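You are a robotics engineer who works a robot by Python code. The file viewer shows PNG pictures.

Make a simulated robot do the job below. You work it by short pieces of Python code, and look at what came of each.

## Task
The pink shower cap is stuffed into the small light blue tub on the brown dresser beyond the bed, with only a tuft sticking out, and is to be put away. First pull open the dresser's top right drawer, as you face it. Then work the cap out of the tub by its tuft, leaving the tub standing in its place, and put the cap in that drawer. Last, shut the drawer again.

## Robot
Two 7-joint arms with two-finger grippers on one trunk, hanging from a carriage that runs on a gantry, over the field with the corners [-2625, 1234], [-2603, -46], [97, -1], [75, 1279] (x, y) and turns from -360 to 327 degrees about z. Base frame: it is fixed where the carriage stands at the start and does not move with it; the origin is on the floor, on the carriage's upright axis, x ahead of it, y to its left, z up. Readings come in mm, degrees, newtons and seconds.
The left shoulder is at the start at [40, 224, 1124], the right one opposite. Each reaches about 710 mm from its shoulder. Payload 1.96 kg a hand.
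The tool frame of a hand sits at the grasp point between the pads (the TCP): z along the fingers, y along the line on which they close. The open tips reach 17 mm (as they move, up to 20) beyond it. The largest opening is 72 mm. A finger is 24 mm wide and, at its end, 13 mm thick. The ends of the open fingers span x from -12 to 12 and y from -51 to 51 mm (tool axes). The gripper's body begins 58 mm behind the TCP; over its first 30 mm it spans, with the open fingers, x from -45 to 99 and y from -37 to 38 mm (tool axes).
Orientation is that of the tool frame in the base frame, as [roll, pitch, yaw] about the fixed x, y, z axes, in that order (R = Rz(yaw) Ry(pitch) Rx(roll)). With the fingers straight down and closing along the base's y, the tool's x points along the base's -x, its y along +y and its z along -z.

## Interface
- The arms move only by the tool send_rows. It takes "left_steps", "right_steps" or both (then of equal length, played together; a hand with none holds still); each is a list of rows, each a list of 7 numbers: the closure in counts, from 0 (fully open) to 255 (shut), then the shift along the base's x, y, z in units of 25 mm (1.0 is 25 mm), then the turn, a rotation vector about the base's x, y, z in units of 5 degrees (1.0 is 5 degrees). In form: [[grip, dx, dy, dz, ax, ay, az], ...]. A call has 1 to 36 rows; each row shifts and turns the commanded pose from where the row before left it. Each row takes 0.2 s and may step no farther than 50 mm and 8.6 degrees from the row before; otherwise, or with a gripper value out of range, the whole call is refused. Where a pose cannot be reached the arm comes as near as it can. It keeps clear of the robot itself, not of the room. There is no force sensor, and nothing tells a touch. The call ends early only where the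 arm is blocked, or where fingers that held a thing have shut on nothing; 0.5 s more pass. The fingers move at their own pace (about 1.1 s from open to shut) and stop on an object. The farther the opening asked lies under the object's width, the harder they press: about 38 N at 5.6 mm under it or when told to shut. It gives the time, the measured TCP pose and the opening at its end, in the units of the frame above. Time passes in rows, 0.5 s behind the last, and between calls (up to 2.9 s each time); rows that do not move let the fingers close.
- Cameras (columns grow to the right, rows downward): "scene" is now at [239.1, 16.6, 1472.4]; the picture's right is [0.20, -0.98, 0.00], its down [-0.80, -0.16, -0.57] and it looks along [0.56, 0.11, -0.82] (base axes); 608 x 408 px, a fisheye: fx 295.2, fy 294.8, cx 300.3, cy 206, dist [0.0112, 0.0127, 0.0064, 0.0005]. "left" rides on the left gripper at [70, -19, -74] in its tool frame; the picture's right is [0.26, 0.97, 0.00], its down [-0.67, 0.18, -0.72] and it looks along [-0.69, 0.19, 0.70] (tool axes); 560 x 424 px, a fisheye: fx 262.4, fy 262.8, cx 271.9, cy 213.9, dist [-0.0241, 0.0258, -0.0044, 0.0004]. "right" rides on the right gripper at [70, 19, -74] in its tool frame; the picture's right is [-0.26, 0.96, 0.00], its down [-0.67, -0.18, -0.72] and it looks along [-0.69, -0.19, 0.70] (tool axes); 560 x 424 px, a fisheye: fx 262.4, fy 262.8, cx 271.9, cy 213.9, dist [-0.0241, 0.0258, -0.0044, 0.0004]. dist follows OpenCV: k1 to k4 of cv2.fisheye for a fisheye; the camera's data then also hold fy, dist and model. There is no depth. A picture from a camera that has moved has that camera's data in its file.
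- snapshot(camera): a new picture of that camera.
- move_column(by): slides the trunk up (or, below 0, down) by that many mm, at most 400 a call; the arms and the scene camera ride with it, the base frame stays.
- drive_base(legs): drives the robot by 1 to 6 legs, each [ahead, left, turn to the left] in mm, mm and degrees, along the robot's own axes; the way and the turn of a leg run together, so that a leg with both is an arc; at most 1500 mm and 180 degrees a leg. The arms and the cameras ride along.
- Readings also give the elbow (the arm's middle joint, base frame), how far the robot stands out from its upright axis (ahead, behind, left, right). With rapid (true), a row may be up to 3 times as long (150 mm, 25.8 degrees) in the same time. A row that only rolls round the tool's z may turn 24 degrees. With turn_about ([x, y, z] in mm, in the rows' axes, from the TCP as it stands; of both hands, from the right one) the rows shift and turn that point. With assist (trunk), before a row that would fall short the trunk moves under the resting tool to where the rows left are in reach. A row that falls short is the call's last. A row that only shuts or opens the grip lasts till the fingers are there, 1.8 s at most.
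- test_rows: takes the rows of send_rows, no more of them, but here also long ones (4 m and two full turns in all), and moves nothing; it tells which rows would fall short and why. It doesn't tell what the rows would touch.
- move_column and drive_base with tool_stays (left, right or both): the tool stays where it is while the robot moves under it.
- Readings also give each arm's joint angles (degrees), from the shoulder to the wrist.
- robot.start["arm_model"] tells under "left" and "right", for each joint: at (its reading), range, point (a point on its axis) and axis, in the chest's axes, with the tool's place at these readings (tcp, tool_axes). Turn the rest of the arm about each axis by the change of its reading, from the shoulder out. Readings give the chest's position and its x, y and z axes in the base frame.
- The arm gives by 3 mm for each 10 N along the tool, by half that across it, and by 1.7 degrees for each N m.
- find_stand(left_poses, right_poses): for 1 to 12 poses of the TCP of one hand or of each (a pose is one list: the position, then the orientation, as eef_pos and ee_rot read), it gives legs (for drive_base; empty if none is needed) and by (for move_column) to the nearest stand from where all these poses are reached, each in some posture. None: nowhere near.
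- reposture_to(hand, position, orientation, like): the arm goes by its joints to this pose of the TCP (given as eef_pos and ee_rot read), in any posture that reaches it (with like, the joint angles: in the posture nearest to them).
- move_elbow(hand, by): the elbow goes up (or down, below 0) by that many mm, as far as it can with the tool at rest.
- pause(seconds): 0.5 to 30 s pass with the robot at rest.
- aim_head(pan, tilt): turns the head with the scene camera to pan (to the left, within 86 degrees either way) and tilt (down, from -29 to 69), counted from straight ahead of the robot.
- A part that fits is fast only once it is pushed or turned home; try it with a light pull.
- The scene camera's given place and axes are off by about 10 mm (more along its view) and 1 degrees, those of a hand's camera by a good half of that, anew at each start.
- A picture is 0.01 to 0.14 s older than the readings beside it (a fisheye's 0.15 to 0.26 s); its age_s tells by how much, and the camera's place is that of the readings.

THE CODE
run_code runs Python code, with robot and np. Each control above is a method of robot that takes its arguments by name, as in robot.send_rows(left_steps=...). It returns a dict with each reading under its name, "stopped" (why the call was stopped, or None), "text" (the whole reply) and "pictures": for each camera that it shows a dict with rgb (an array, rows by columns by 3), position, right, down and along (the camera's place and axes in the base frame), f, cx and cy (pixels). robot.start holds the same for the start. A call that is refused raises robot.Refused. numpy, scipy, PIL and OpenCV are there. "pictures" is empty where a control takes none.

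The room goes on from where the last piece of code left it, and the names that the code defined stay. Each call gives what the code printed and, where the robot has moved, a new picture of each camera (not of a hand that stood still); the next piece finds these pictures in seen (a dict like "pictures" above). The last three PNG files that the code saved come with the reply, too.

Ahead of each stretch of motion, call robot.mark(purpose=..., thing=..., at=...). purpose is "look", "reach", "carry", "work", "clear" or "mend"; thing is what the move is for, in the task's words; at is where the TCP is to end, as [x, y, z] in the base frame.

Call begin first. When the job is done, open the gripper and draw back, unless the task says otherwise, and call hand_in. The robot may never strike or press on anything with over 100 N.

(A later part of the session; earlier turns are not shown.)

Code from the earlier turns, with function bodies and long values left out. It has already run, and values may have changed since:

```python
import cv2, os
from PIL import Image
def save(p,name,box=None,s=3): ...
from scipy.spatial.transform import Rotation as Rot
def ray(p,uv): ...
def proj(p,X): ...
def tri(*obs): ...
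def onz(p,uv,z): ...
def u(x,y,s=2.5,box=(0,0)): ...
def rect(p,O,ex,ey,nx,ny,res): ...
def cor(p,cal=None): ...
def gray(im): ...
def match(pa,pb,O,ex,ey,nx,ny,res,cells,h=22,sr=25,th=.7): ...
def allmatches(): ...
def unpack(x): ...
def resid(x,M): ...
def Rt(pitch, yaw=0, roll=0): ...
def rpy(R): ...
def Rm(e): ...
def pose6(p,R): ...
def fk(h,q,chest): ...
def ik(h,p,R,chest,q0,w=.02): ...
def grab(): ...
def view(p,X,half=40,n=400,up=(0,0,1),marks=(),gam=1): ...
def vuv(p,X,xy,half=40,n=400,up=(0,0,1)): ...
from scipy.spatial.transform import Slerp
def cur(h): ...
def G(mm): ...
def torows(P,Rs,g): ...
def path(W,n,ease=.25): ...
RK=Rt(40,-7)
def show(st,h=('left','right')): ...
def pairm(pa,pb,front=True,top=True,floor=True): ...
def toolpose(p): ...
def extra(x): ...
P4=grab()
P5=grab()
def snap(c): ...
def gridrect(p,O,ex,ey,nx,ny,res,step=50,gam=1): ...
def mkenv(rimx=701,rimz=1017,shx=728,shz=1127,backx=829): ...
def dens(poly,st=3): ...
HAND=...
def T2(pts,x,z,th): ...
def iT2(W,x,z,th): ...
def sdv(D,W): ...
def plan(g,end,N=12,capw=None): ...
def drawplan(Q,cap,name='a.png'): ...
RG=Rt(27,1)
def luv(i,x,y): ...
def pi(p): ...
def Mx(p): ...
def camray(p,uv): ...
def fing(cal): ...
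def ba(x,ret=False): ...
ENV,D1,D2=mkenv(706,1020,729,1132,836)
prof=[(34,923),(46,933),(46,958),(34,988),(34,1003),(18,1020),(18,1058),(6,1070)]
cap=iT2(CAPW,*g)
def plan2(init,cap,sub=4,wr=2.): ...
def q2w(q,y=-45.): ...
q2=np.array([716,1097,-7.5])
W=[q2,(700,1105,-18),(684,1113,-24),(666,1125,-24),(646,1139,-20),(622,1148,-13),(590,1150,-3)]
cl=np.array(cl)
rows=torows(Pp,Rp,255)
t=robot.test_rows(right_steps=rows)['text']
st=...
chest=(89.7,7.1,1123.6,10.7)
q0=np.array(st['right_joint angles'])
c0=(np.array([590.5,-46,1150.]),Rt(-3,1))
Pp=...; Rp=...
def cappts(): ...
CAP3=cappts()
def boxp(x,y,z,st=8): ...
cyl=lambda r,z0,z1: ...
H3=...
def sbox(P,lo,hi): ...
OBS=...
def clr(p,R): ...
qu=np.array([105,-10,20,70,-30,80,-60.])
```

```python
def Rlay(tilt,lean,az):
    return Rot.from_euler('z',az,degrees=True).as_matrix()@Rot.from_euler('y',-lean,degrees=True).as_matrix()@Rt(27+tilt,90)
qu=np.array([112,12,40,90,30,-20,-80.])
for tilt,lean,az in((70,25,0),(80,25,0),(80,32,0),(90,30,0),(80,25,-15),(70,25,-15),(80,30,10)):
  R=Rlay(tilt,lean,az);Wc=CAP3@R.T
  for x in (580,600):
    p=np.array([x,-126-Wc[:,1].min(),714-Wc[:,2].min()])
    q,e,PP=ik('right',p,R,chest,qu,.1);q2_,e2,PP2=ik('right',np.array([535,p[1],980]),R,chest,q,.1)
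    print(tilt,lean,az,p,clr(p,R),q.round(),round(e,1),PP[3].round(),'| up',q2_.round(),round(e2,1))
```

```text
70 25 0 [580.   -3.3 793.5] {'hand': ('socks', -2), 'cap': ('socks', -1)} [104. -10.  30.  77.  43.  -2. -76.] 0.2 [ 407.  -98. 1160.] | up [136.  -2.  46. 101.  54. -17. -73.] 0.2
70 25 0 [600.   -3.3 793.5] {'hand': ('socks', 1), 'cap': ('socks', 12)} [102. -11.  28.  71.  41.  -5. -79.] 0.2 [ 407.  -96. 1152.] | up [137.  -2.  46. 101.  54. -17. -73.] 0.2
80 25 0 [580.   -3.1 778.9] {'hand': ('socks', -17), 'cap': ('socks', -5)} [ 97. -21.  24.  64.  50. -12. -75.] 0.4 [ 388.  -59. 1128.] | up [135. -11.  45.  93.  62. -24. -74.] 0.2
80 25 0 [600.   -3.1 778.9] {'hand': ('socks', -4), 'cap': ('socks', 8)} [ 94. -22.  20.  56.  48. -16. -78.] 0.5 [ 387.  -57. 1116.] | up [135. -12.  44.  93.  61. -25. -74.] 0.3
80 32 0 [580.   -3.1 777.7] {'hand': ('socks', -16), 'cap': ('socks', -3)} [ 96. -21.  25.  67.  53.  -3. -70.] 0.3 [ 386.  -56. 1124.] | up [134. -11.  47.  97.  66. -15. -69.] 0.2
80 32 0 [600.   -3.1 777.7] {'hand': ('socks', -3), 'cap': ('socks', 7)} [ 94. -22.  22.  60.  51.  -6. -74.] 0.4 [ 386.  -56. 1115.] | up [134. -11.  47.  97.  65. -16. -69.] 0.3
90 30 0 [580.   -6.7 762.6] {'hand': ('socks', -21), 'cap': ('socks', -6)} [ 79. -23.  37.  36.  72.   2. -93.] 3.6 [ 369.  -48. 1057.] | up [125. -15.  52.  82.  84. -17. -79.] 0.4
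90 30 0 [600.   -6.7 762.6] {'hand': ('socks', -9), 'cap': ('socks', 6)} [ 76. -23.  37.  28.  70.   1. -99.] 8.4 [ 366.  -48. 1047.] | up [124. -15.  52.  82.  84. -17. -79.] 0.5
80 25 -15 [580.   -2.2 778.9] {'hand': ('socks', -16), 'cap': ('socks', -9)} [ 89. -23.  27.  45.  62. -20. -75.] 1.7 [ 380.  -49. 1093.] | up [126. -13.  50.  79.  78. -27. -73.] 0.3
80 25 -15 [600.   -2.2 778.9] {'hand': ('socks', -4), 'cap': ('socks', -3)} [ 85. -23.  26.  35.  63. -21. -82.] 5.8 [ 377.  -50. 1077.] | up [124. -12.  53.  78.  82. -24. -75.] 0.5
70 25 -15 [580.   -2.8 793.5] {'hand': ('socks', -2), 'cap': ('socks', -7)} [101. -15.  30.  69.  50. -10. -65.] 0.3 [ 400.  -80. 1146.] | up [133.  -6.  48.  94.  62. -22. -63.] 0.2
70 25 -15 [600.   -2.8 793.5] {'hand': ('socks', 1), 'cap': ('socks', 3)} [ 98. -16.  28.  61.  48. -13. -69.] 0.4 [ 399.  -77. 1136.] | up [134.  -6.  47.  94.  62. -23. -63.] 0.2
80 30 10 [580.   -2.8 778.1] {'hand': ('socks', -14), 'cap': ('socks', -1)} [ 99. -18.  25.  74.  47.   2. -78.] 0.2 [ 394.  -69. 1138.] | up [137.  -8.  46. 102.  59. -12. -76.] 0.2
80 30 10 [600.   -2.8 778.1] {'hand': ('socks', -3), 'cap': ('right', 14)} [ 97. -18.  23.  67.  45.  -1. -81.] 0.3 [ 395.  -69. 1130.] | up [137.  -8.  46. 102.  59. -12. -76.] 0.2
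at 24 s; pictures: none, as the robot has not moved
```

```python
H3=np.vstack([boxp((-12,12),(-36,36),(-58,18)),boxp((-45,-25),(-16,16),(-95,-58)),boxp((-28,45),(-38,38),(-95,-58)),boxp((45,99),(-8,45),(-110,-58)),cyl(40,-130,-95),cyl(52,-215,-130)])
RL=Rlay(70,24,6);Wc=CAP3@RL.T
pl_=np.array([597,-125-Wc[:,1].min(),714-Wc[:,2].min()]);up=np.array([538,pl_[1],985.])
def clrall(p,R):
    return {n:{k:round(float(sbox(Pn@R.T+p,*b).min())) for k,b in OBS.items() if sbox(Pn@R.T+p,*b).min()<60} for n,Pn in(('hand',H3),('cap',CAP3))}
down=[(up,RL),((545,pl_[1],915),RL),((566,pl_[1],850),RL),(pl_,RL)]
Pp,Rp=path(down,10)
for p,R in zip(Pp,Rp): print(p,clrall(p,R))
qU,e,PP=ik('right',up,RL,chest,np.array([137,2,50,103,52,-14,-76.]),.1);print(qU,e,PP[3])
for t in np.linspace(0,1,11):
    PP,R=fk('right',q0+(qU-q0)*t,chest);print(round(t,1),PP[-1],PP[3].round(),clrall(PP[-1],R))
for mid in (None,((560,-35,1085),Rt(60,5)),((560,-35,1085),Rt(50,25))):
    Pp,Rp=path([c0]+([mid] if mid else [])+[(up,RL)],24)
    print(robot.test_rows(right_steps=torows(Pp,Rp,255)+torows(*path(down,10),255))['text'])
```

```text
[538.   -3.1 985. ] {'hand': {}, 'cap': {'right': 46, 'top': 14}}
[538.2  -3.1 976.2] {'hand': {}, 'cap': {'right': 40, 'top': 10}}
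[539.4  -3.1 957.5] {'hand': {'top': 49}, 'cap': {'right': 31, 'top': 3}}
[542.3  -3.1 933. ] {'hand': {'top': 32}, 'cap': {'right': 22, 'top': 0}}
[546.1  -3.1 908.8] {'hand': {'top': 26}, 'cap': {'right': 16, 'top': -1}}
[552.6  -3.1 884.9] {'hand': {'front': 56, 'right': 60, 'top': 20}, 'cap': {'right': 15, 'top': 3}}
[561.3  -3.1 861.5] {'hand': {'front': 54, 'right': 45, 'top': 20}, 'cap': {'right': 15, 'top': 16, 'socks': 41}}
[570.9  -3.1 838.9] {'hand': {'front': 53, 'right': 39, 'top': 20, 'socks': 50}, 'cap': {'right': 15, 'top': 34, 'socks': 27}}
[582.4  -3.1 817. ] {'hand': {'front': 44, 'right': 39, 'top': 18, 'socks': 28}, 'cap': {'right': 15, 'top': 53, 'socks': 17}}
[592.2  -3.1 801. ] {'hand': {'front': 46, 'right': 39, 'top': 12, 'socks': 12}, 'cap': {'right': 15, 'socks': 13}}
[597.   -3.1 793.7] {'hand': {'front': 47, 'right': 39, 'top': 11, 'socks': 7}, 'cap': {'right': 15, 'socks': 13}}
[136.7   1.1  46.7 101.9  53.4 -15.9 -80.3] 0.031674757071203784 [ 357.1 -153.7 1300.4]
0.0 [ 590.8  -48.2 1149.7] [ 409. -300. 1075.] {'hand': {}, 'cap': {'tub': 50}}
0.1 [ 581.    12.7 1137.9] [ 419. -283. 1094.] {'hand': {}, 'cap': {'tub': 47}}
0.2 [ 564.    64.2 1119.3] [ 425. -265. 1116.] {'hand': {}, 'cap': {'tub': 59}}
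0.3 [ 544.1  103.  1094.2] [ 428. -248. 1139.] {'hand': {}, 'cap': {}}
0.4 [ 525.6  126.8 1064.4] [ 428. -232. 1163.] {'hand': {}, 'cap': {'top': 44}}
0.5 [ 512.1  135.  1033.1] [ 424. -217. 1188.] {'hand': {}, 'cap': {'top': 29}}
0.6 [ 505.7  128.  1004.2] [ 417. -202. 1212.] {'hand': {}, 'cap': {'top': 24}}
0.7 [507.  107.8 981.9] [ 407. -189. 1236.] {'hand': {}, 'cap': {'front': 58, 'top': 21}}
0.8 [514.8  76.9 970. ] [ 393. -176. 1259.] {'hand': {}, 'cap': {'top': 15}}
0.9 [526.3  38.8 970.7] [ 376. -164. 1281.] {'hand': {}, 'cap': {'top': 9}}
1.0 [538.   -3.1 985. ] [ 357. -154. 1300.] {'hand': {}, 'cap': {'right': 46, 'top': 14}}
right hand would fall short: row 9, 10, 11, 12, 13, 14, 15, 16, 17, 18, 19, 20, 21 (row 9: joint 3, 7 at its end (1 is at the shoulder); short by 4.0 mm and 3.0 degrees; another posture of the arm reaches the last pose; with assist the robot looks for a place from which the rows are in reach)
right hand would fall short: row 8, 9, 10, 13, 14, 15, 16, 17, 18, 19, 20, 21, 22 (row 8: joint 3, 6 at its end (1 is at the shoulder); short by 9.0 mm and 8.0 degrees; another posture of the arm reaches the last pose; with assist the robot looks for a place from which the rows are in reach)
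right hand would fall short: row 8, 9, 10, 11, 12, 13, 14, 15, 16, 17, 18, 19, 20, 21, 22 (row 8: joint 3, 7 at its end (1 is at the shoulder); short by 8.0 mm and 7.0 degrees; another posture of the arm reaches the last pose; with assist the robot looks for a place from which the rows are in reach)
at 24 s; pictures: scene
```

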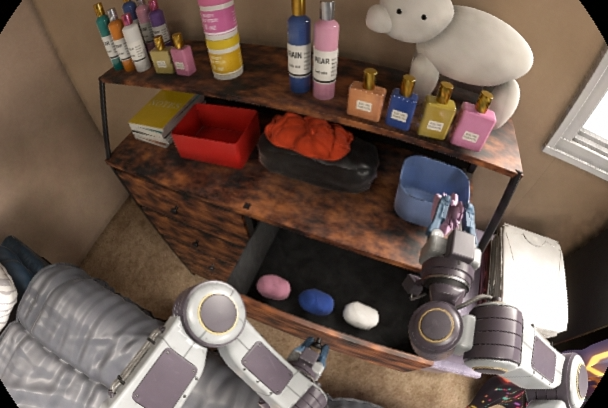

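```python
RL=Rlay(70,24,3);Wc=CAP3@RL.T
pl_=np.array([595,-125-Wc[:,1].min(),714-Wc[:,2].min()]);y_=pl_[1]
robot.mark(purpose="carry",thing="pink shower cap, into the top right drawer",at=pl_.tolist())
st=robot.move_elbow(hand='right',by=250);show(st)
up=np.array([526,y_,965.])
down=[(up,RL),((530,y_,910),RL),((555,y_,850),RL),(pl_,RL)]
Pp,Rp=path([cur('right'),((535,-15,1045),Slerp([0,1],Rot.from_matrix([cur('right')[1],RL]))(.78).as_matrix()),(up,RL)],20,.2)
rows=torows(Pp,Rp,255);print(np.linalg.norm(np.array(rows)[:,4:],axis=1).max()*5)
print(robot.test_rows(right_steps=rows+torows(*path(down,10),255))['text'])
for p,R in list(zip(Pp,Rp))[::2]+list(zip(*path(down,10))): print(p,clrall(p,R))
```

```text
t 25.8 stopped None chest [89.8, 7.1, 1123.9]
left [402.8, 83.8, 801.8] [-179.9, 50.1, 172.8] 21.6 [85.8, -7.6, 51.6, 115.9, 78.8, 67.4, 27.7] [345.9, 227.3, 1086.1]
right [591.1, -46.4, 1150.3] [-0.7, 87.1, 0.2] 21.3 [120.8, 26.4, 41.6, 121.8, -79.7, 97.6, -128.6] [406.4, -259.0, 1231.1]
7.087074343053095
right hand would fall short: row 7, 8, 9, 10, 11, 12, 13, 14, 15, 16, 17, 18, 20 (row 7: joint 3, 7 at its end (1 is at the shoulder); short by 5.0 mm and 5.0 degrees; another posture of the arm reaches the last pose; with assist the robot looks for a place from which the rows are in reach)
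[ 591.1  -46.4 1150.3] {'hand': {}, 'cap': {'tub': 50}}
[ 586.1  -44.4 1148. ] {'hand': {}, 'cap': {'tub': 50}}
[ 575.6  -40.  1140. ] {'hand': {}, 'cap': {'tub': 57}}
[ 564.9  -35.  1126.6] {'hand': {}, 'cap': {}}
[ 555.5  -30.  1109.3] {'hand': {}, 'cap': {}}
[ 547.2  -24.9 1089.2] {'hand': {}, 'cap': {}}
[ 540.3  -19.8 1066.9] {'hand': {}, 'cap': {'top': 56}}
[ 534.7  -14.7 1043.4] {'hand': {}, 'cap': {'top': 48}}
[ 530.2   -9.5 1013.2] {'hand': {}, 'cap': {'right': 59, 'top': 36}}
[527.1  -4.8 980.5] {'hand': {}, 'cap': {'right': 41, 'top': 25}}
[526.   -2.7 965. ] {'hand': {}, 'cap': {'right': 35, 'top': 22}}
[526.   -2.7 965. ] {'hand': {}, 'cap': {'right': 35, 'top': 22}}
[526.1  -2.7 956.7] {'hand': {'top': 58}, 'cap': {'right': 31, 'top': 21}}
[527.   -2.7 939.2] {'hand': {'front': 59, 'top': 49}, 'cap': {'front': 57, 'right': 24, 'top': 20}}
[529.2  -2.7 916.5] {'hand': {'front': 52, 'top': 44}, 'cap': {'front': 59, 'right': 18, 'top': 18}}
[533.6  -2.7 894.4] {'hand': {'front': 47, 'top': 39}, 'cap': {'right': 15, 'top': 18}}
[542.8  -2.7 872.8] {'hand': {'front': 40, 'right': 54, 'top': 32}, 'cap': {'right': 15, 'top': 21, 'socks': 49}}
[553.9  -2.7 852.1] {'hand': {'front': 42, 'right': 44, 'top': 31}, 'cap': {'right': 15, 'top': 30, 'socks': 33}}
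[565.3  -2.7 832.4] {'hand': {'front': 44, 'right': 43, 'top': 29, 'socks': 43}, 'cap': {'right': 15, 'top': 42, 'socks': 20}}
[578.6  -2.7 813.5] {'hand': {'front': 39, 'right': 43, 'top': 23, 'socks': 24}, 'cap': {'right': 15, 'top': 58, 'socks': 11}}
[589.6  -2.7 799.9] {'hand': {'front': 43, 'right': 43, 'top': 17, 'socks': 11}, 'cap': {'right': 15, 'socks': 8}}
[595.   -2.7 793.7] {'hand': {'front': 46, 'right': 43, 'top': 15, 'socks': 6}, 'cap': {'right': 15, 'socks': 10}}
at 26 s; pictures: scene
```

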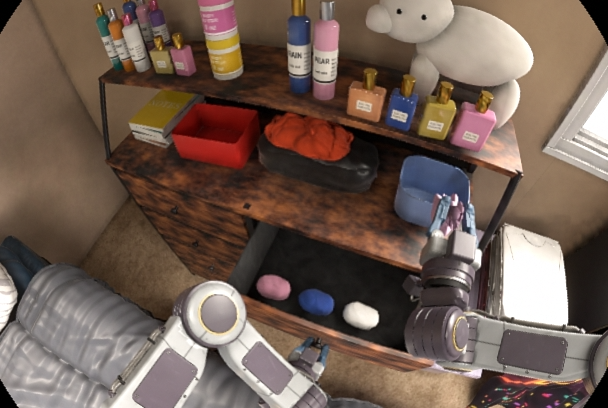

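```python
q0=np.array(st['right_joint angles'])
for upz in (1000,1060):
  upp=np.array([526,y_,upz])
  qU,e,PP=ik('right',upp,RL,chest,np.array([140,2,48,103,52,-18,-80.]),.1);print(qU,e,PP[3])
  for t in np.linspace(0,1,11):
    PP,R=fk('right',q0+(qU-q0)*t,chest);print(round(t,1),PP[-1],PP[3].round(),PP[5].round(),clrall(PP[-1],R))
c0=cur('right')
for mid in (((570,-40,1090),Rt(60,0)),((570,-40,1090),Rt(75,-10)),((590,-40,1100),Rt(45,0,20)),((560,-30,1070),Rt(80,15))):
    Pp,Rp=path([c0,mid,(up,RL)],26)
    print(robot.test_rows(right_steps=torows(Pp,Rp,255)+torows(*path(down,10),255))['text'])
```

```text
[139.9   0.4  48.  103.5  54.7 -19.1 -76.1] 0.0218747670748034 [ 345.7 -151.9 1311.2]
0.0 [ 590.3  -48.2 1149.6] [ 403. -261. 1229.] [ 418.  -51. 1141.] {'hand': {}, 'cap': {'tub': 50}}
0.1 [ 582.9    3.9 1175.5] [ 401. -250. 1239.] [ 418.  -31. 1138.] {'hand': {}, 'cap': {'shelf': 39}}
0.2 [ 568.8   57.3 1182.5] [ 398. -239. 1249.] [ 419.  -15. 1133.] {'hand': {}, 'cap': {'shelf': 46}}
0.3 [ 552.8  104.5 1169.8] [ 394. -228. 1258.] [ 423.   -2. 1128.] {'hand': {}, 'cap': {'shelf': 59}}
0.4 [ 539.4  138.8 1140.8] [ 389. -217. 1267.] [ 427.    8. 1124.] {'hand': {}, 'cap': {}}
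0.5 [ 531.4  155.5 1101.6] [ 384. -206. 1276.] [ 433.   15. 1122.] {'hand': {}, 'cap': {}}
0.6 [ 529.7  152.2 1060.4] [ 378. -195. 1284.] [ 439.   18. 1122.] {'hand': {}, 'cap': {'top': 41}}
0.7 [ 532.3  130.  1024.8] [ 371. -184. 1292.] [ 445.   20. 1126.] {'hand': {}, 'cap': {'top': 9}}
0.8 [ 535.6   92.6 1001.2] [ 363. -173. 1299.] [ 451.   19. 1133.] {'hand': {}, 'cap': {'top': -2}}
0.9 [535.   46.  992.9] [ 355. -163. 1305.] [ 454.   17. 1143.] {'hand': {}, 'cap': {'top': 4}}
1.0 [ 526.    -2.7 1000. ] [ 346. -152. 1311.] [ 455.   15. 1157.] {'hand': {}, 'cap': {'right': 57, 'top': 36}}
[147.4   1.3  49.6  99.7  57.5 -28.7 -81.4] 0.0740893562949138 [ 320.6 -160.3 1333.8]
0.0 [ 590.3  -48.2 1149.6] [ 403. -261. 1229.] [ 418.  -51. 1141.] {'hand': {}, 'cap': {'tub': 50}}
0.1 [ 582.9    5.6 1184.2] [ 399. -251. 1242.] [ 419.  -31. 1142.] {'hand': {}, 'cap': {'shelf': 37}}
0.2 [ 567.8   60.7 1198. ] [ 395. -241. 1254.] [ 422.  -14. 1142.] {'hand': {}, 'cap': {'shelf': 45}}
0.3 [ 551.6  109.2 1190.5] [ 389. -230. 1266.] [ 427.   -1. 1143.] {'hand': {}, 'cap': {'shelf': 58}}
0.4 [ 539.5  143.7 1165.6] [ 382. -220. 1278.] [ 433.    9. 1145.] {'hand': {}, 'cap': {}}
0.5 [ 534.7  159.3 1130.7] [ 374. -210. 1289.] [ 440.   16. 1149.] {'hand': {}, 'cap': {}}
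0.6 [ 536.8  154.1 1094.7] [ 365. -200. 1300.] [ 447.   19. 1156.] {'hand': {}, 'cap': {}}
0.7 [ 542.4  129.5 1065.8] [ 355. -190. 1309.] [ 453.   21. 1166.] {'hand': {}, 'cap': {'top': 49}}
0.8 [ 546.1   90.4 1049.6] [ 344. -180. 1318.] [ 457.   20. 1180.] {'hand': {}, 'cap': {'top': 37, 'tub': 56}}
0.9 [ 542.1   43.6 1048.1] [ 333. -170. 1326.] [ 458.   18. 1197.] {'hand': {}, 'cap': {'top': 45}}
1.0 [ 526.    -2.7 1060. ] [ 321. -160. 1334.] [ 455.   15. 1217.] {'hand': {}, 'cap': {}}
right hand would fall short: row 8, 9, 10, 11, 14, 15, 16, 17, 18, 19, 20, 21, 22, 23, 24 (row 8: joint 6 at its end (1 is at the shoulder); short by 7.0 mm and 7.0 degrees; another posture of the arm reaches the last pose; with assist the robot looks for a place from which the rows are in reach)
right hand would fall short: row 7, 8, 9, 10, 11, 12, 13, 14, 15, 16, 17, 18, 19, 20, 21, 22, 23, 24, 25, 26, 27, 28, 29, 30, 31, 32, 33, 34, 35, 36 (row 7: joint 3, 6 at its end (1 is at the shoulder); short by 5.0 mm and 6.0 degrees; another posture of the arm reaches the last pose; with assist the robot looks for a place from which the rows are in reach)
right hand would fall short: row 9, 14, 15, 16, 17, 18, 19, 20, 21, 22, 23, 24, 25, 26, 36 (row 9: joint 3, 6 at its end (1 is at the shoulder); short by 8.0 mm and 6.0 degrees; another posture of the arm reaches the last pose; with assist the robot looks for a place from which the rows are in reach)
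right hand would fall short: row 8, 9, 10, 11, 12, 13, 15, 16, 17, 18, 19, 20, 21, 22, 23, 24, 35 (row 8: joint 6 at its end (1 is at the shoulder); short by 6.0 mm and 6.0 degrees; another posture of the arm reaches the last pose; with assist the robot looks for a place from which the rows are in reach)
at 26 s; pictures: scene
```

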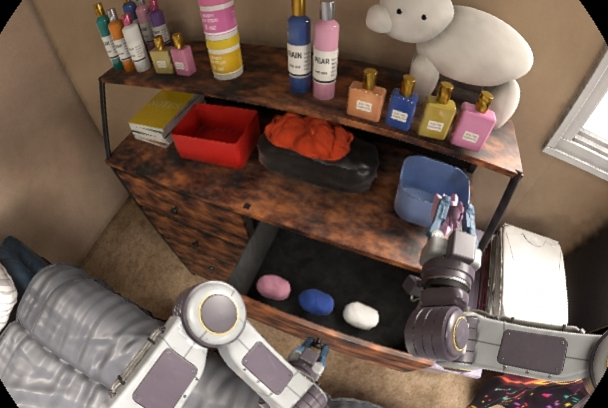

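```python
cands=[[((560,-10,1115),Rt(15,50))],[((565,0,1130),Rt(0,40))],[((565,10,1130),Rt(0,35)),((540,10,1060),Rt(45,60))],[((565,20,1130),Rt(5,40,20)),((540,20,1060),Rt(50,55))],[((565,40,1130),Rt(5,35)),((540,40,1060),Rt(45,55))]]
for mids in cands:
    Pp,Rp=path([c0]+mids+[(up,RL)],26,.15)
    print(robot.test_rows(right_steps=torows(Pp,Rp,255)+torows(*path(down,10),255))['text'])
    q=q0;o=[]
    for i in range(0,27,2):
        q,e,PP=ik('right',Pp[i],Rp[i],chest,q,.1)
        if i in(8,16,26): print('   ',q.round(),round(e,1),PP[3].round())
```

```text
every row is in reach
    [  34.   13.  147.  133.  -18.   78. -172.] 49.0 [ 340. -218.  924.]
    [  35.    8.  147.  129.   13.  100. -172.] 87.9 [ 338. -193.  922.]
    [  33.   -1.  147.  106.   54.  115. -172.] 83.5 [ 324. -155.  917.]
every row is in reach
    [ 80.  57. 105. 130.  10.  42. -90.] 0.2 [ 367. -376. 1102.]
    [105.  43. 100. 121.  69.  20. -72.] 0.1 [ 397. -323. 1183.]
    [114.  10.  74.  98.  84.   1. -85.] 0.0 [ 411. -180. 1224.]
every row is in reach
    [ 80.  53. 111. 129.  25.  48. -81.] 0.6 [ 381. -359. 1102.]
    [ 99.  41. 106. 109.  70.   2. -71.] 0.1 [ 405. -313. 1166.]
    [114.  10.  74.  98.  84.   1. -85.] 0.0 [ 411. -180. 1224.]
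every row is in reach
    [  33.    0.  147.  129.  -31.   75. -172.] 36.4 [ 327. -162.  918.]
    [  39.   -3.  147.  121.   -1.  113. -172.] 83.5 [ 344. -141.  937.]
    [  33.   -1.  147.  106.   54.  115. -172.] 83.5 [ 324. -155.  917.]
every row is in reach
    [  51.   27.  147.  125.   40.   60. -102.] 2.6 [ 387. -269.  991.]
    [ 90.  29. 120. 105.  84.  14. -68.] 0.1 [ 425. -265. 1137.]
    [114.  10.  74.  98.  84.   1. -85.] 0.0 [ 411. -180. 1224.]
at 26 s; pictures: scene
```

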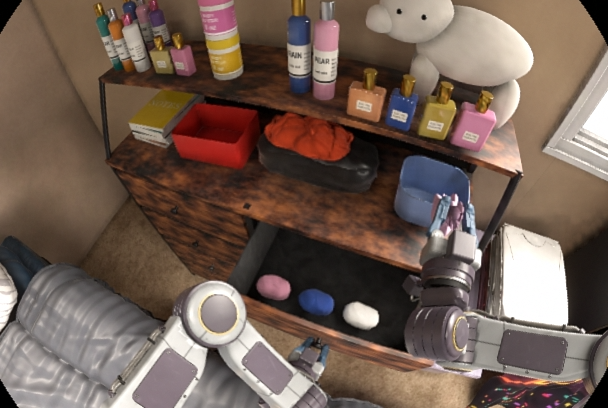

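```python
Pp,Rp=path([c0,((555,-10,1130),Rt(0,42)),(up,RL)],23,.15)
rows=torows(Pp,Rp,255);print(np.linalg.norm(np.array(rows)[:,4:],axis=1).max()*5)
mn=min(min(v[1] for v in clr(p,R).values()) for p,R in zip(Pp,Rp));print(mn,[clr(p,R)['cap'] for p,R in zip(Pp,Rp)])
t=robot.test_rows(right_steps=rows+torows(*path(down,10),255))['text'];print(t)
if 'every row' in t and mn>=15:
    st=robot.send_rows(right_steps=rows);show(st);print(up,rpy(RL))
```

```text
7.056178430223447
22 [('tub', 50), ('tub', 51), ('tub', 52), ('tub', 55), ('tub', 59), ('tub', 65), ('tub', 69), ('tub', 75), ('tub', 77), ('tub', 81), ('top', 83), ('top', 74), ('top', 64), ('top', 57), ('top', 50), ('top', 45), ('top', 40), ('top', 36), ('top', 32), ('top', 30), ('top', 26), ('top', 24), ('top', 23), ('top', 22)]
every row is in reach
t 31.8 stopped None chest [89.9, 6.9, 1123.3]
left [403.1, 83.6, 801.7] [-179.8, 50.0, 172.8] 20.7 [85.6, -7.1, 52.1, 116.0, 78.7, 67.6, 27.0] [348.7, 231.5, 1086.4]
right [524.4, -1.2, 964.7] [-156.0, -6.4, -89.7] 21.3 [121.9, 8.0, 64.0, 101.1, 74.1, -4.5, -81.5] [400.0, -168.7, 1252.9]
[526.   -2.7 965. ] [-155.8   -6.4  -89.9]
at 32 s; pictures: scene, right
```

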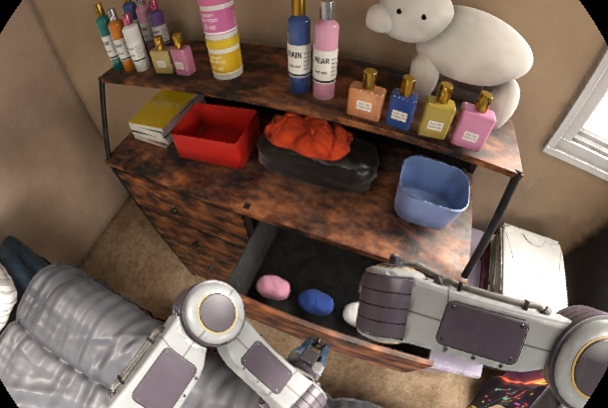

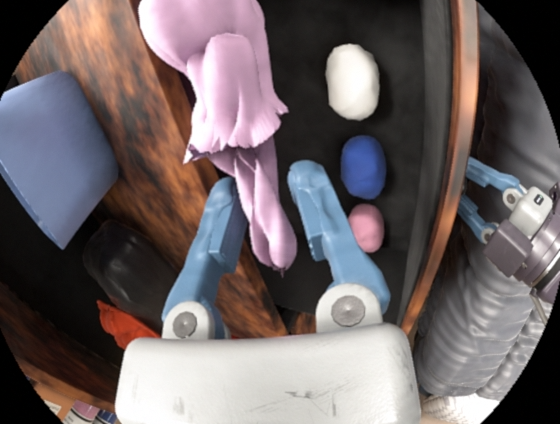

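```python
P12=grab();q=cor(P12['right']);p,R=toolpose(P12['right'])
im=cv2.resize(P12['right']['rgb'],None,fx=2.5,fy=2.5,interpolation=cv2.INTER_CUBIC);im=(255*(im/255.)**.7).astype(np.uint8)
def dots(X,c):
    for a in (proj(q,X)+.5)*2.5: cv2.circle(im,(int(a[0]),int(a[1])),1,c,-1)
dots(CAP3@R.T+p,(0,150,0))
ys=np.arange(-140,306,8.)
for z,c in((712,(255,0,0)),(890,(0,0,255))): dots(np.stack([443-(ys-82)*.0178,ys,0*ys+z],1),c)
xs=np.arange(443,760,8.);dots(np.stack([xs,0*xs+306,0*xs+712],1),(255,0,0))
Image.fromarray(im).save('a.png')
for uv,us in(((353,81),(361.5,315)),((363,167),(316.5,302))):
    print(tri((q,uv),(cor(P5['scene']),us)))
save(snap('left'),'b.png',(180,130,380,290),4)
```

```text
(array([532.6,   3.8, 728.1]), array([1., 1.]))
(array([526.7, 125.3, 724.2]), array([0.2, 0.2]))
at 32 s; pictures: a.png, b.png
```

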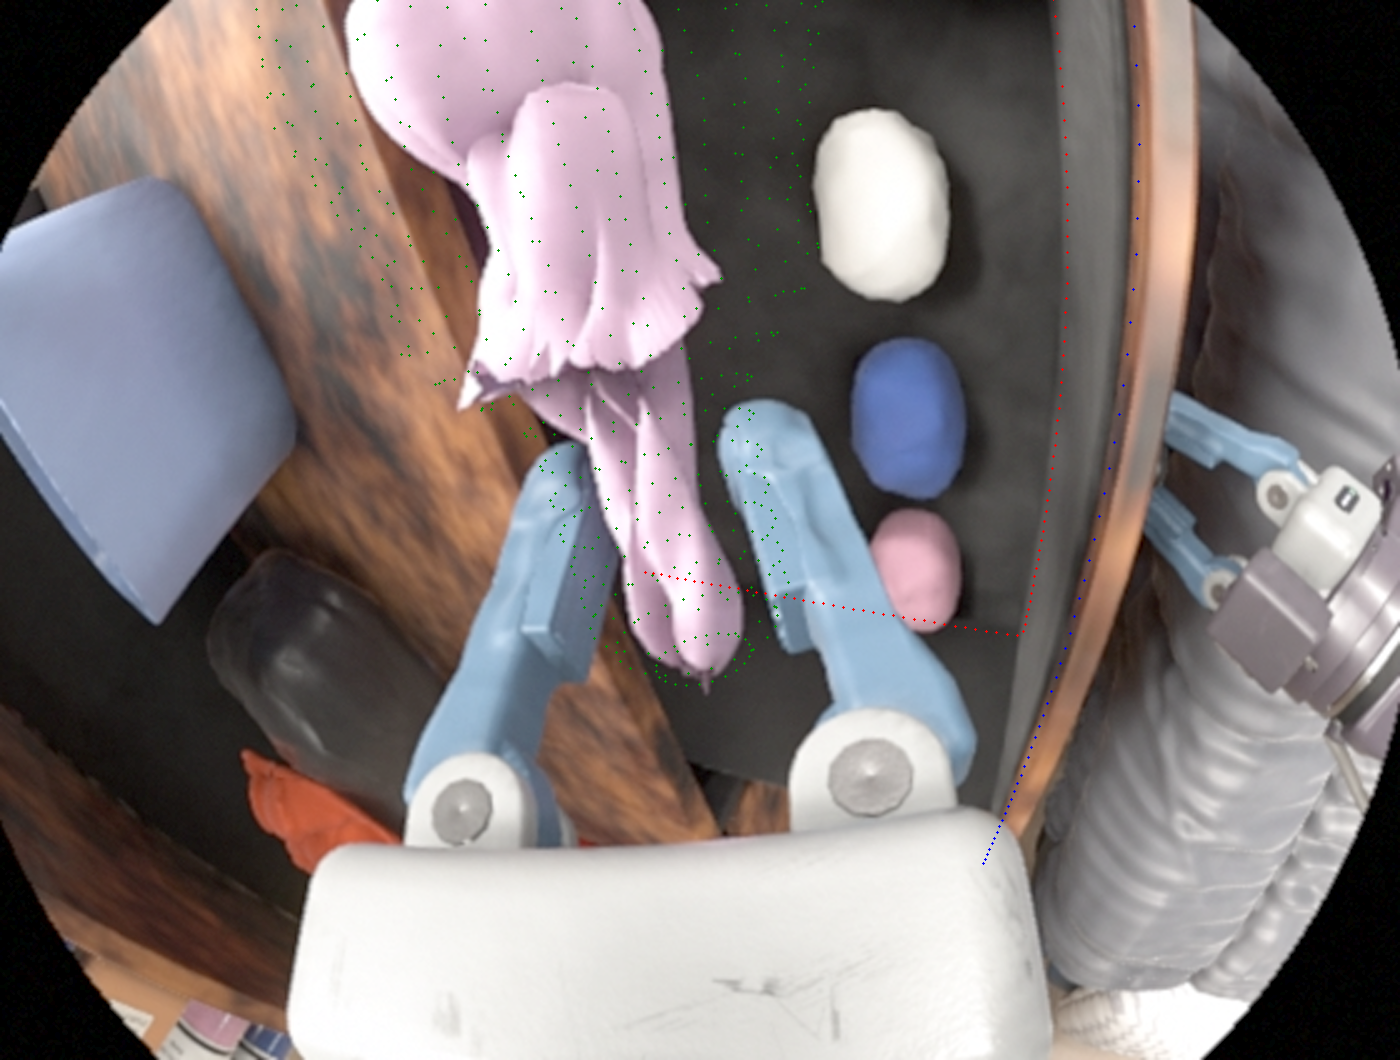

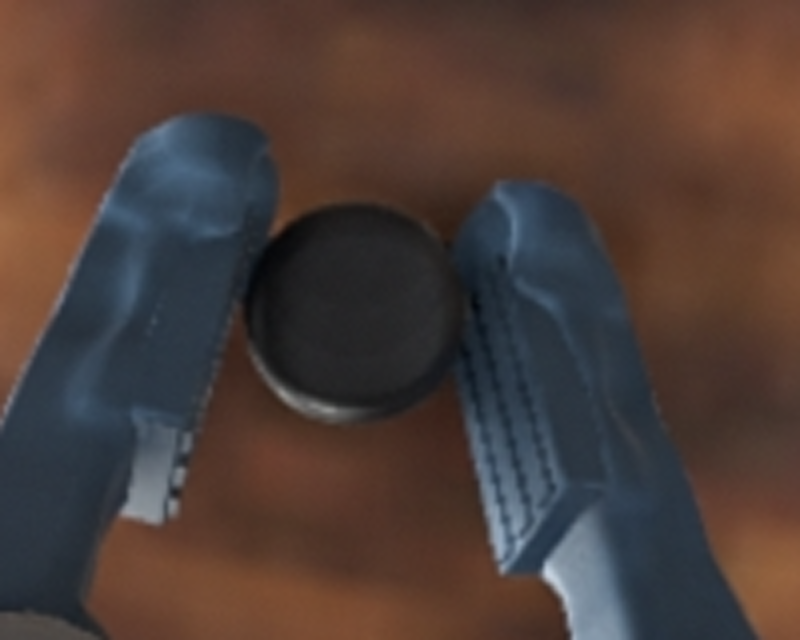

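```python
pl_=np.array([596,y_,788.])
down=[((525,-2,964.7),RL),((530,y_,910),RL),((555,y_,850),RL),(pl_,RL)]
print(clrall(pl_,RL))
rows=torows(*path(down,10,.3),255)
t=robot.test_rows(right_steps=rows)['text'];print(t)
if 'every row' in t:
    st=robot.send_rows(right_steps=rows);show(st)
```

```text
{'hand': {'front': 44, 'right': 43, 'top': 15, 'socks': 4}, 'cap': {'right': 15, 'socks': 8}}
every row is in reach
t 34.2 stopped None chest [89.7, 6.9, 1123.4]
left [402.8, 83.6, 801.7] [-179.8, 49.9, 172.8] 20.7 [85.5, -7.1, 52.1, 116.0, 78.9, 67.5, 27.1] [348.7, 231.5, 1086.4]
right [596.6, -2.3, 788.0] [-156.0, -6.4, -89.7] 21.3 [96.6, -2.9, 42.0, 69.5, 50.5, 2.7, -93.2] [424.2, -122.1, 1132.7]
at 34 s; pictures: scene, right
```

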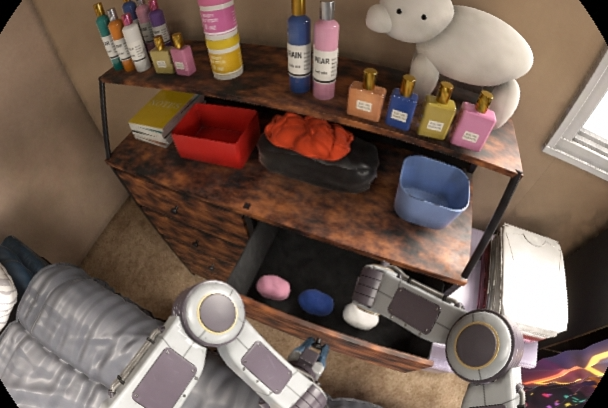

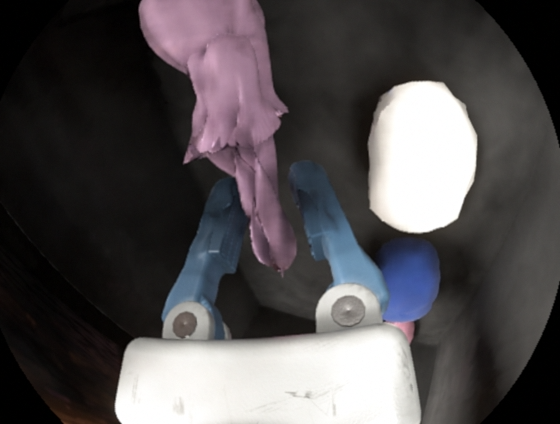

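```python
P13=grab()
robot.mark(purpose="clear",thing="pink shower cap",at=[500,-50,1030])
st=robot.send_rows(right_steps=[[G(52),0,0,0,0,0,0]]);show(st,['right'])
```

```text
t 35.1 stopped None chest [89.7, 7.0, 1123.4]
right [597.1, -2.0, 787.9] [-156.0, -6.4, -89.7] 51.5 [96.5, -3.0, 42.0, 69.3, 50.5, 2.6, -93.3] [419.0, -119.4, 1132.9]
at 35 s; pictures: scene, right
```

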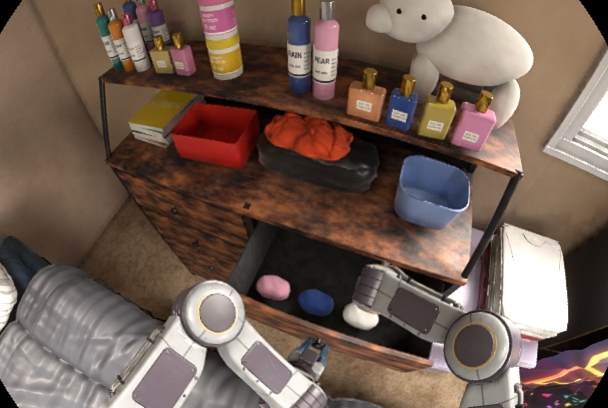

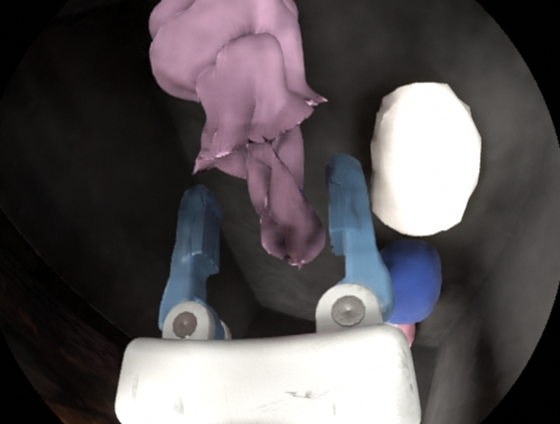

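```python
P14=grab()
Pp,Rp=path([(pl_,RL),((563,y_,850),RL),((532,y_-5,925),RL),((480,-90,1050),RL)],12,.25)
gs=[G(52)]*5+[0]*8
rows=torows(Pp,Rp,gs);print([clr(p,R)['hand'] for p,R in zip(Pp,Rp)])
t=robot.test_rows(right_steps=rows)['text'];print(t)
if 'every row' in t:
    robot.mark(purpose="clear",thing="pink shower cap",at=[480,-90,1050])
    st=robot.send_rows(right_steps=rows);show(st)
```

```text
[('socks', 4), ('socks', 7), ('top', 21), ('top', 24), ('top', 23), ('top', 31), ('top', 42), ('front', 59), ('front', 68), ('front', 85), ('front', 105), ('front', 119), ('front', 125)]
every row is in reach
t 38.0 stopped None chest [89.7, 6.9, 1123.9]
left [402.8, 83.5, 801.7] [-179.6, 50.0, 173.0] 20.7 [85.5, -7.1, 52.0, 115.9, 78.5, 67.7, 27.0] [348.6, 229.9, 1088.7]
right [477.8, -89.4, 1048.9] [-156.0, -6.3, -89.8] 71.7 [147.7, 25.1, 59.1, 125.5, 70.5, -18.2, -79.6] [327.9, -261.3, 1325.6]
at 38 s; pictures: scene, right
```

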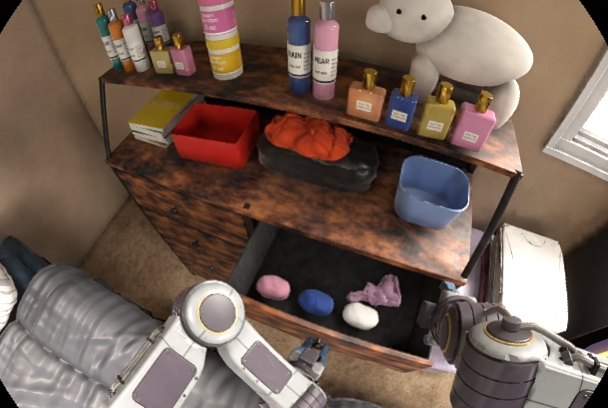

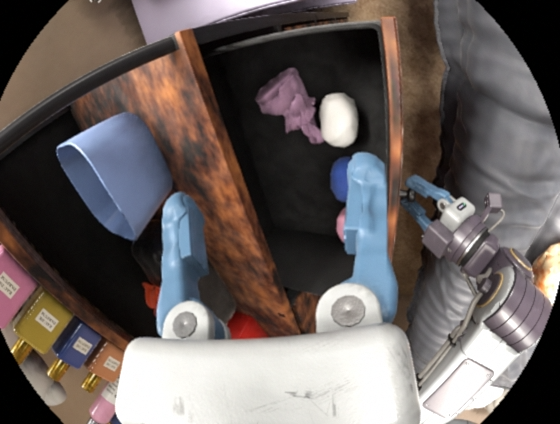

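```python
P15=grab()
NX=np.array([np.cos(np.radians(1)),np.sin(np.radians(1)),0])
a=np.array([402.8,83.5,801.8]);b=a+186.5*NX
rows=torows(*path([(a,RK),(b,RK)],14,.4),255)
t=robot.test_rows(left_steps=rows)['text'];print(t)
if 'every row' in t:
    robot.mark(purpose="work",thing="top right drawer",at=b.tolist())
    st=robot.send_rows(left_steps=rows);show(st)
```

```text
every row is in reach
t 41.3 stopped None chest [88.4, 8.3, 1124.8]
left [585.7, 85.3, 800.6] [-179.8, 49.4, 172.7] 18.6 [97.4, -11.5, 32.7, 78.5, 21.2, 31.2, -14.2] [346.3, 219.4, 1132.6]
right [478.5, -88.6, 1048.3] [-156.1, -6.3, -90.0] 71.7 [147.7, 25.0, 59.0, 125.4, 70.6, -18.3, -79.6] [327.9, -261.3, 1325.6]
at 41 s; pictures: scene, left
```

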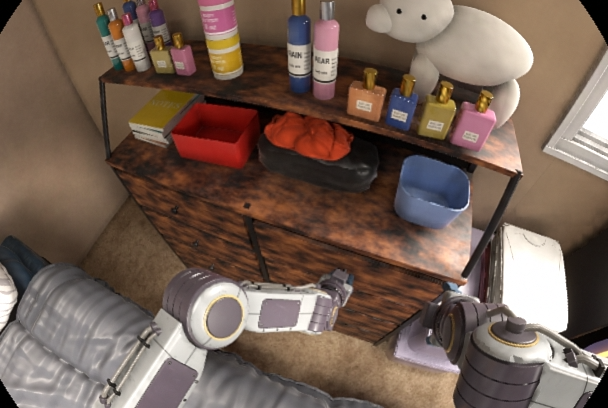

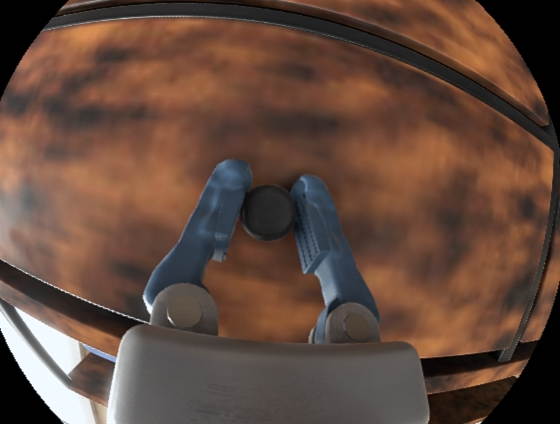

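```python
P16=grab()
Image.fromarray(np.vstack([gridrect(p,(613,370,930),(0,-1,0),(0,0,-1),1400,650,.4,40,.6) for p in(P4['left'],P16['left'])])).save('a.png')
save(snap('right'),'b.png',(130,0,380,260),4)
```

```text
at 41 s; pictures: a.png, b.png
```

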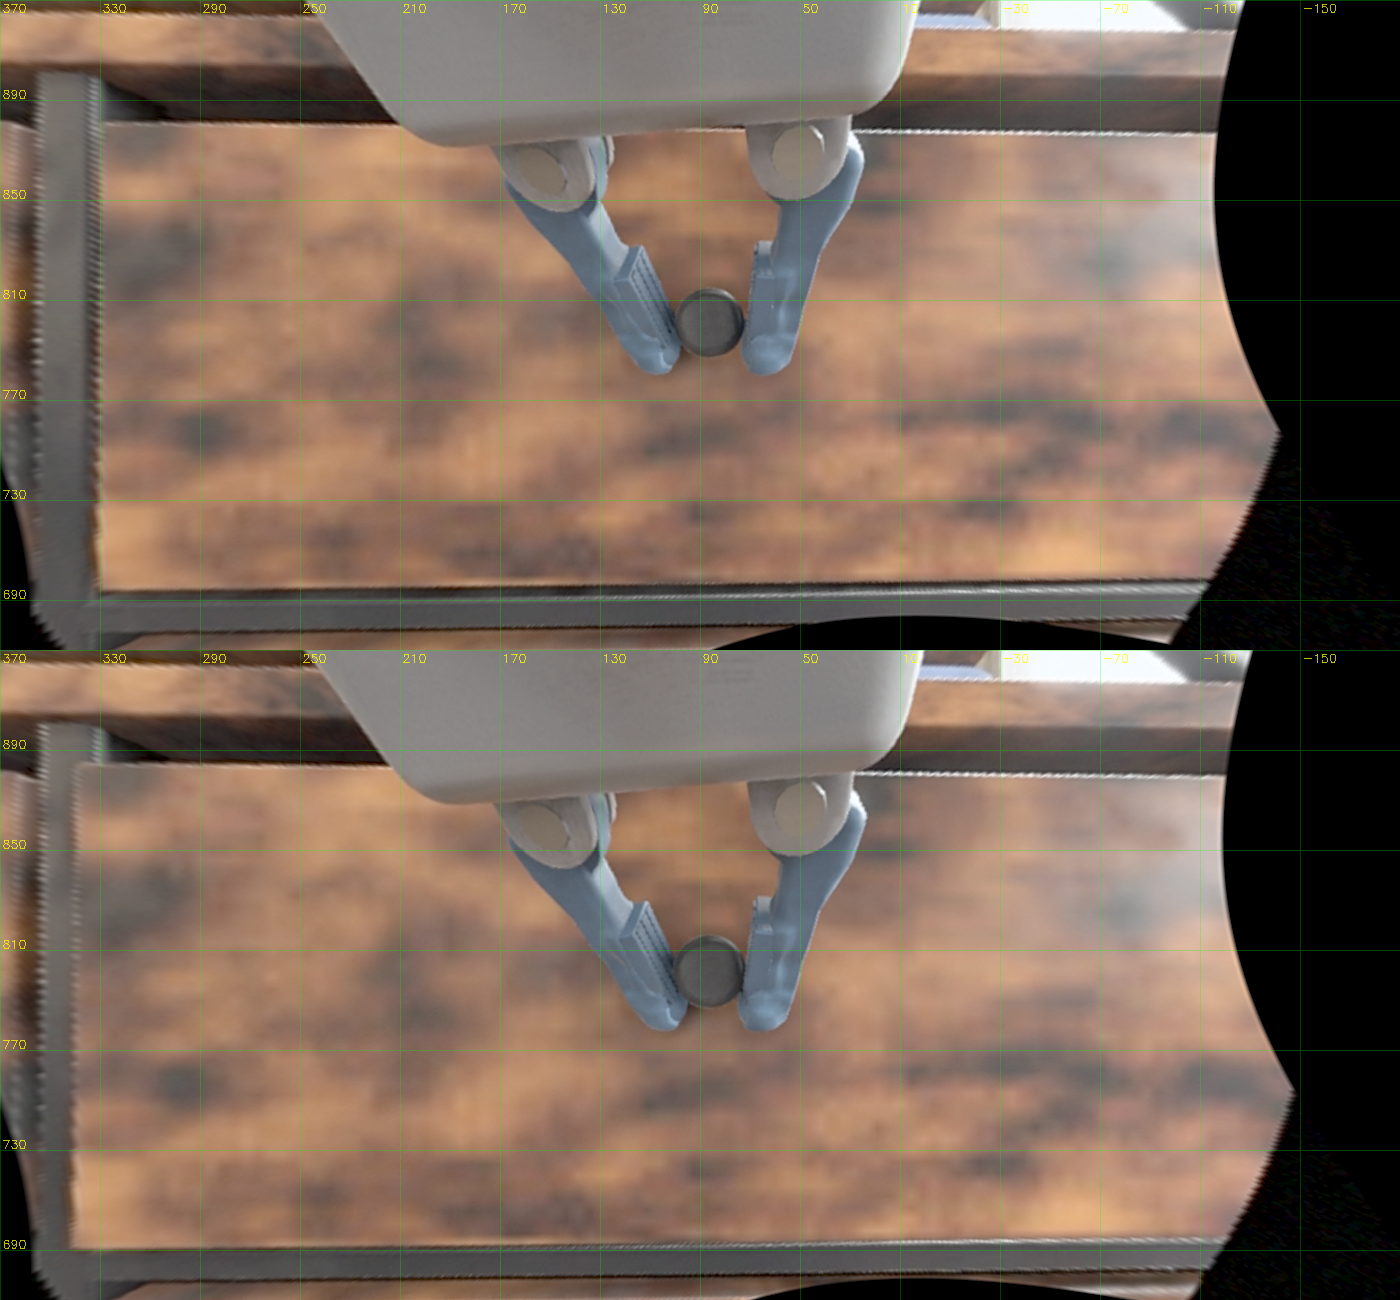

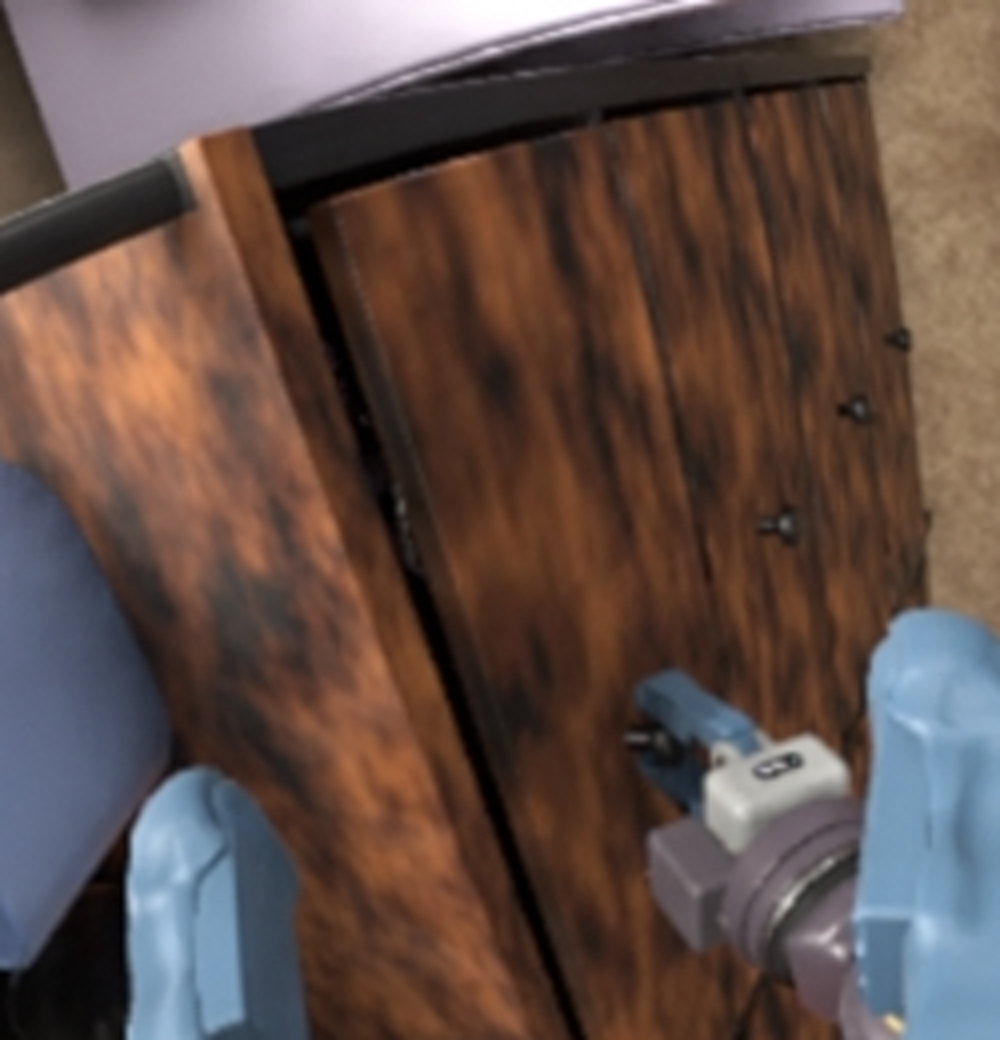

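```python
robot.mark(purpose="work",thing="top right drawer",at=(b+4*NX).tolist())
st=robot.send_rows(left_steps=torows(*path([(b,RK),(b+7.5*NX,RK)],3,0),255));show(st,['left'])
p17=snap('left')
Image.fromarray(np.vstack([gridrect(p,(613,370,930),(0,-1,0),(0,0,-1),1400,650,.4,40,.6) for p in(P4['left'],p17)])).save('a.png')
```

```text
t 42.3 stopped None chest [88.3, 8.8, 1125.8]
left [590.9, 86.1, 799.6] [-179.9, 49.5, 172.9] 18.6 [96.9, -11.8, 32.5, 76.5, 20.9, 29.9, -14.7] [350.6, 215.4, 1132.2]
at 42 s; pictures: scene, left, a.png
```

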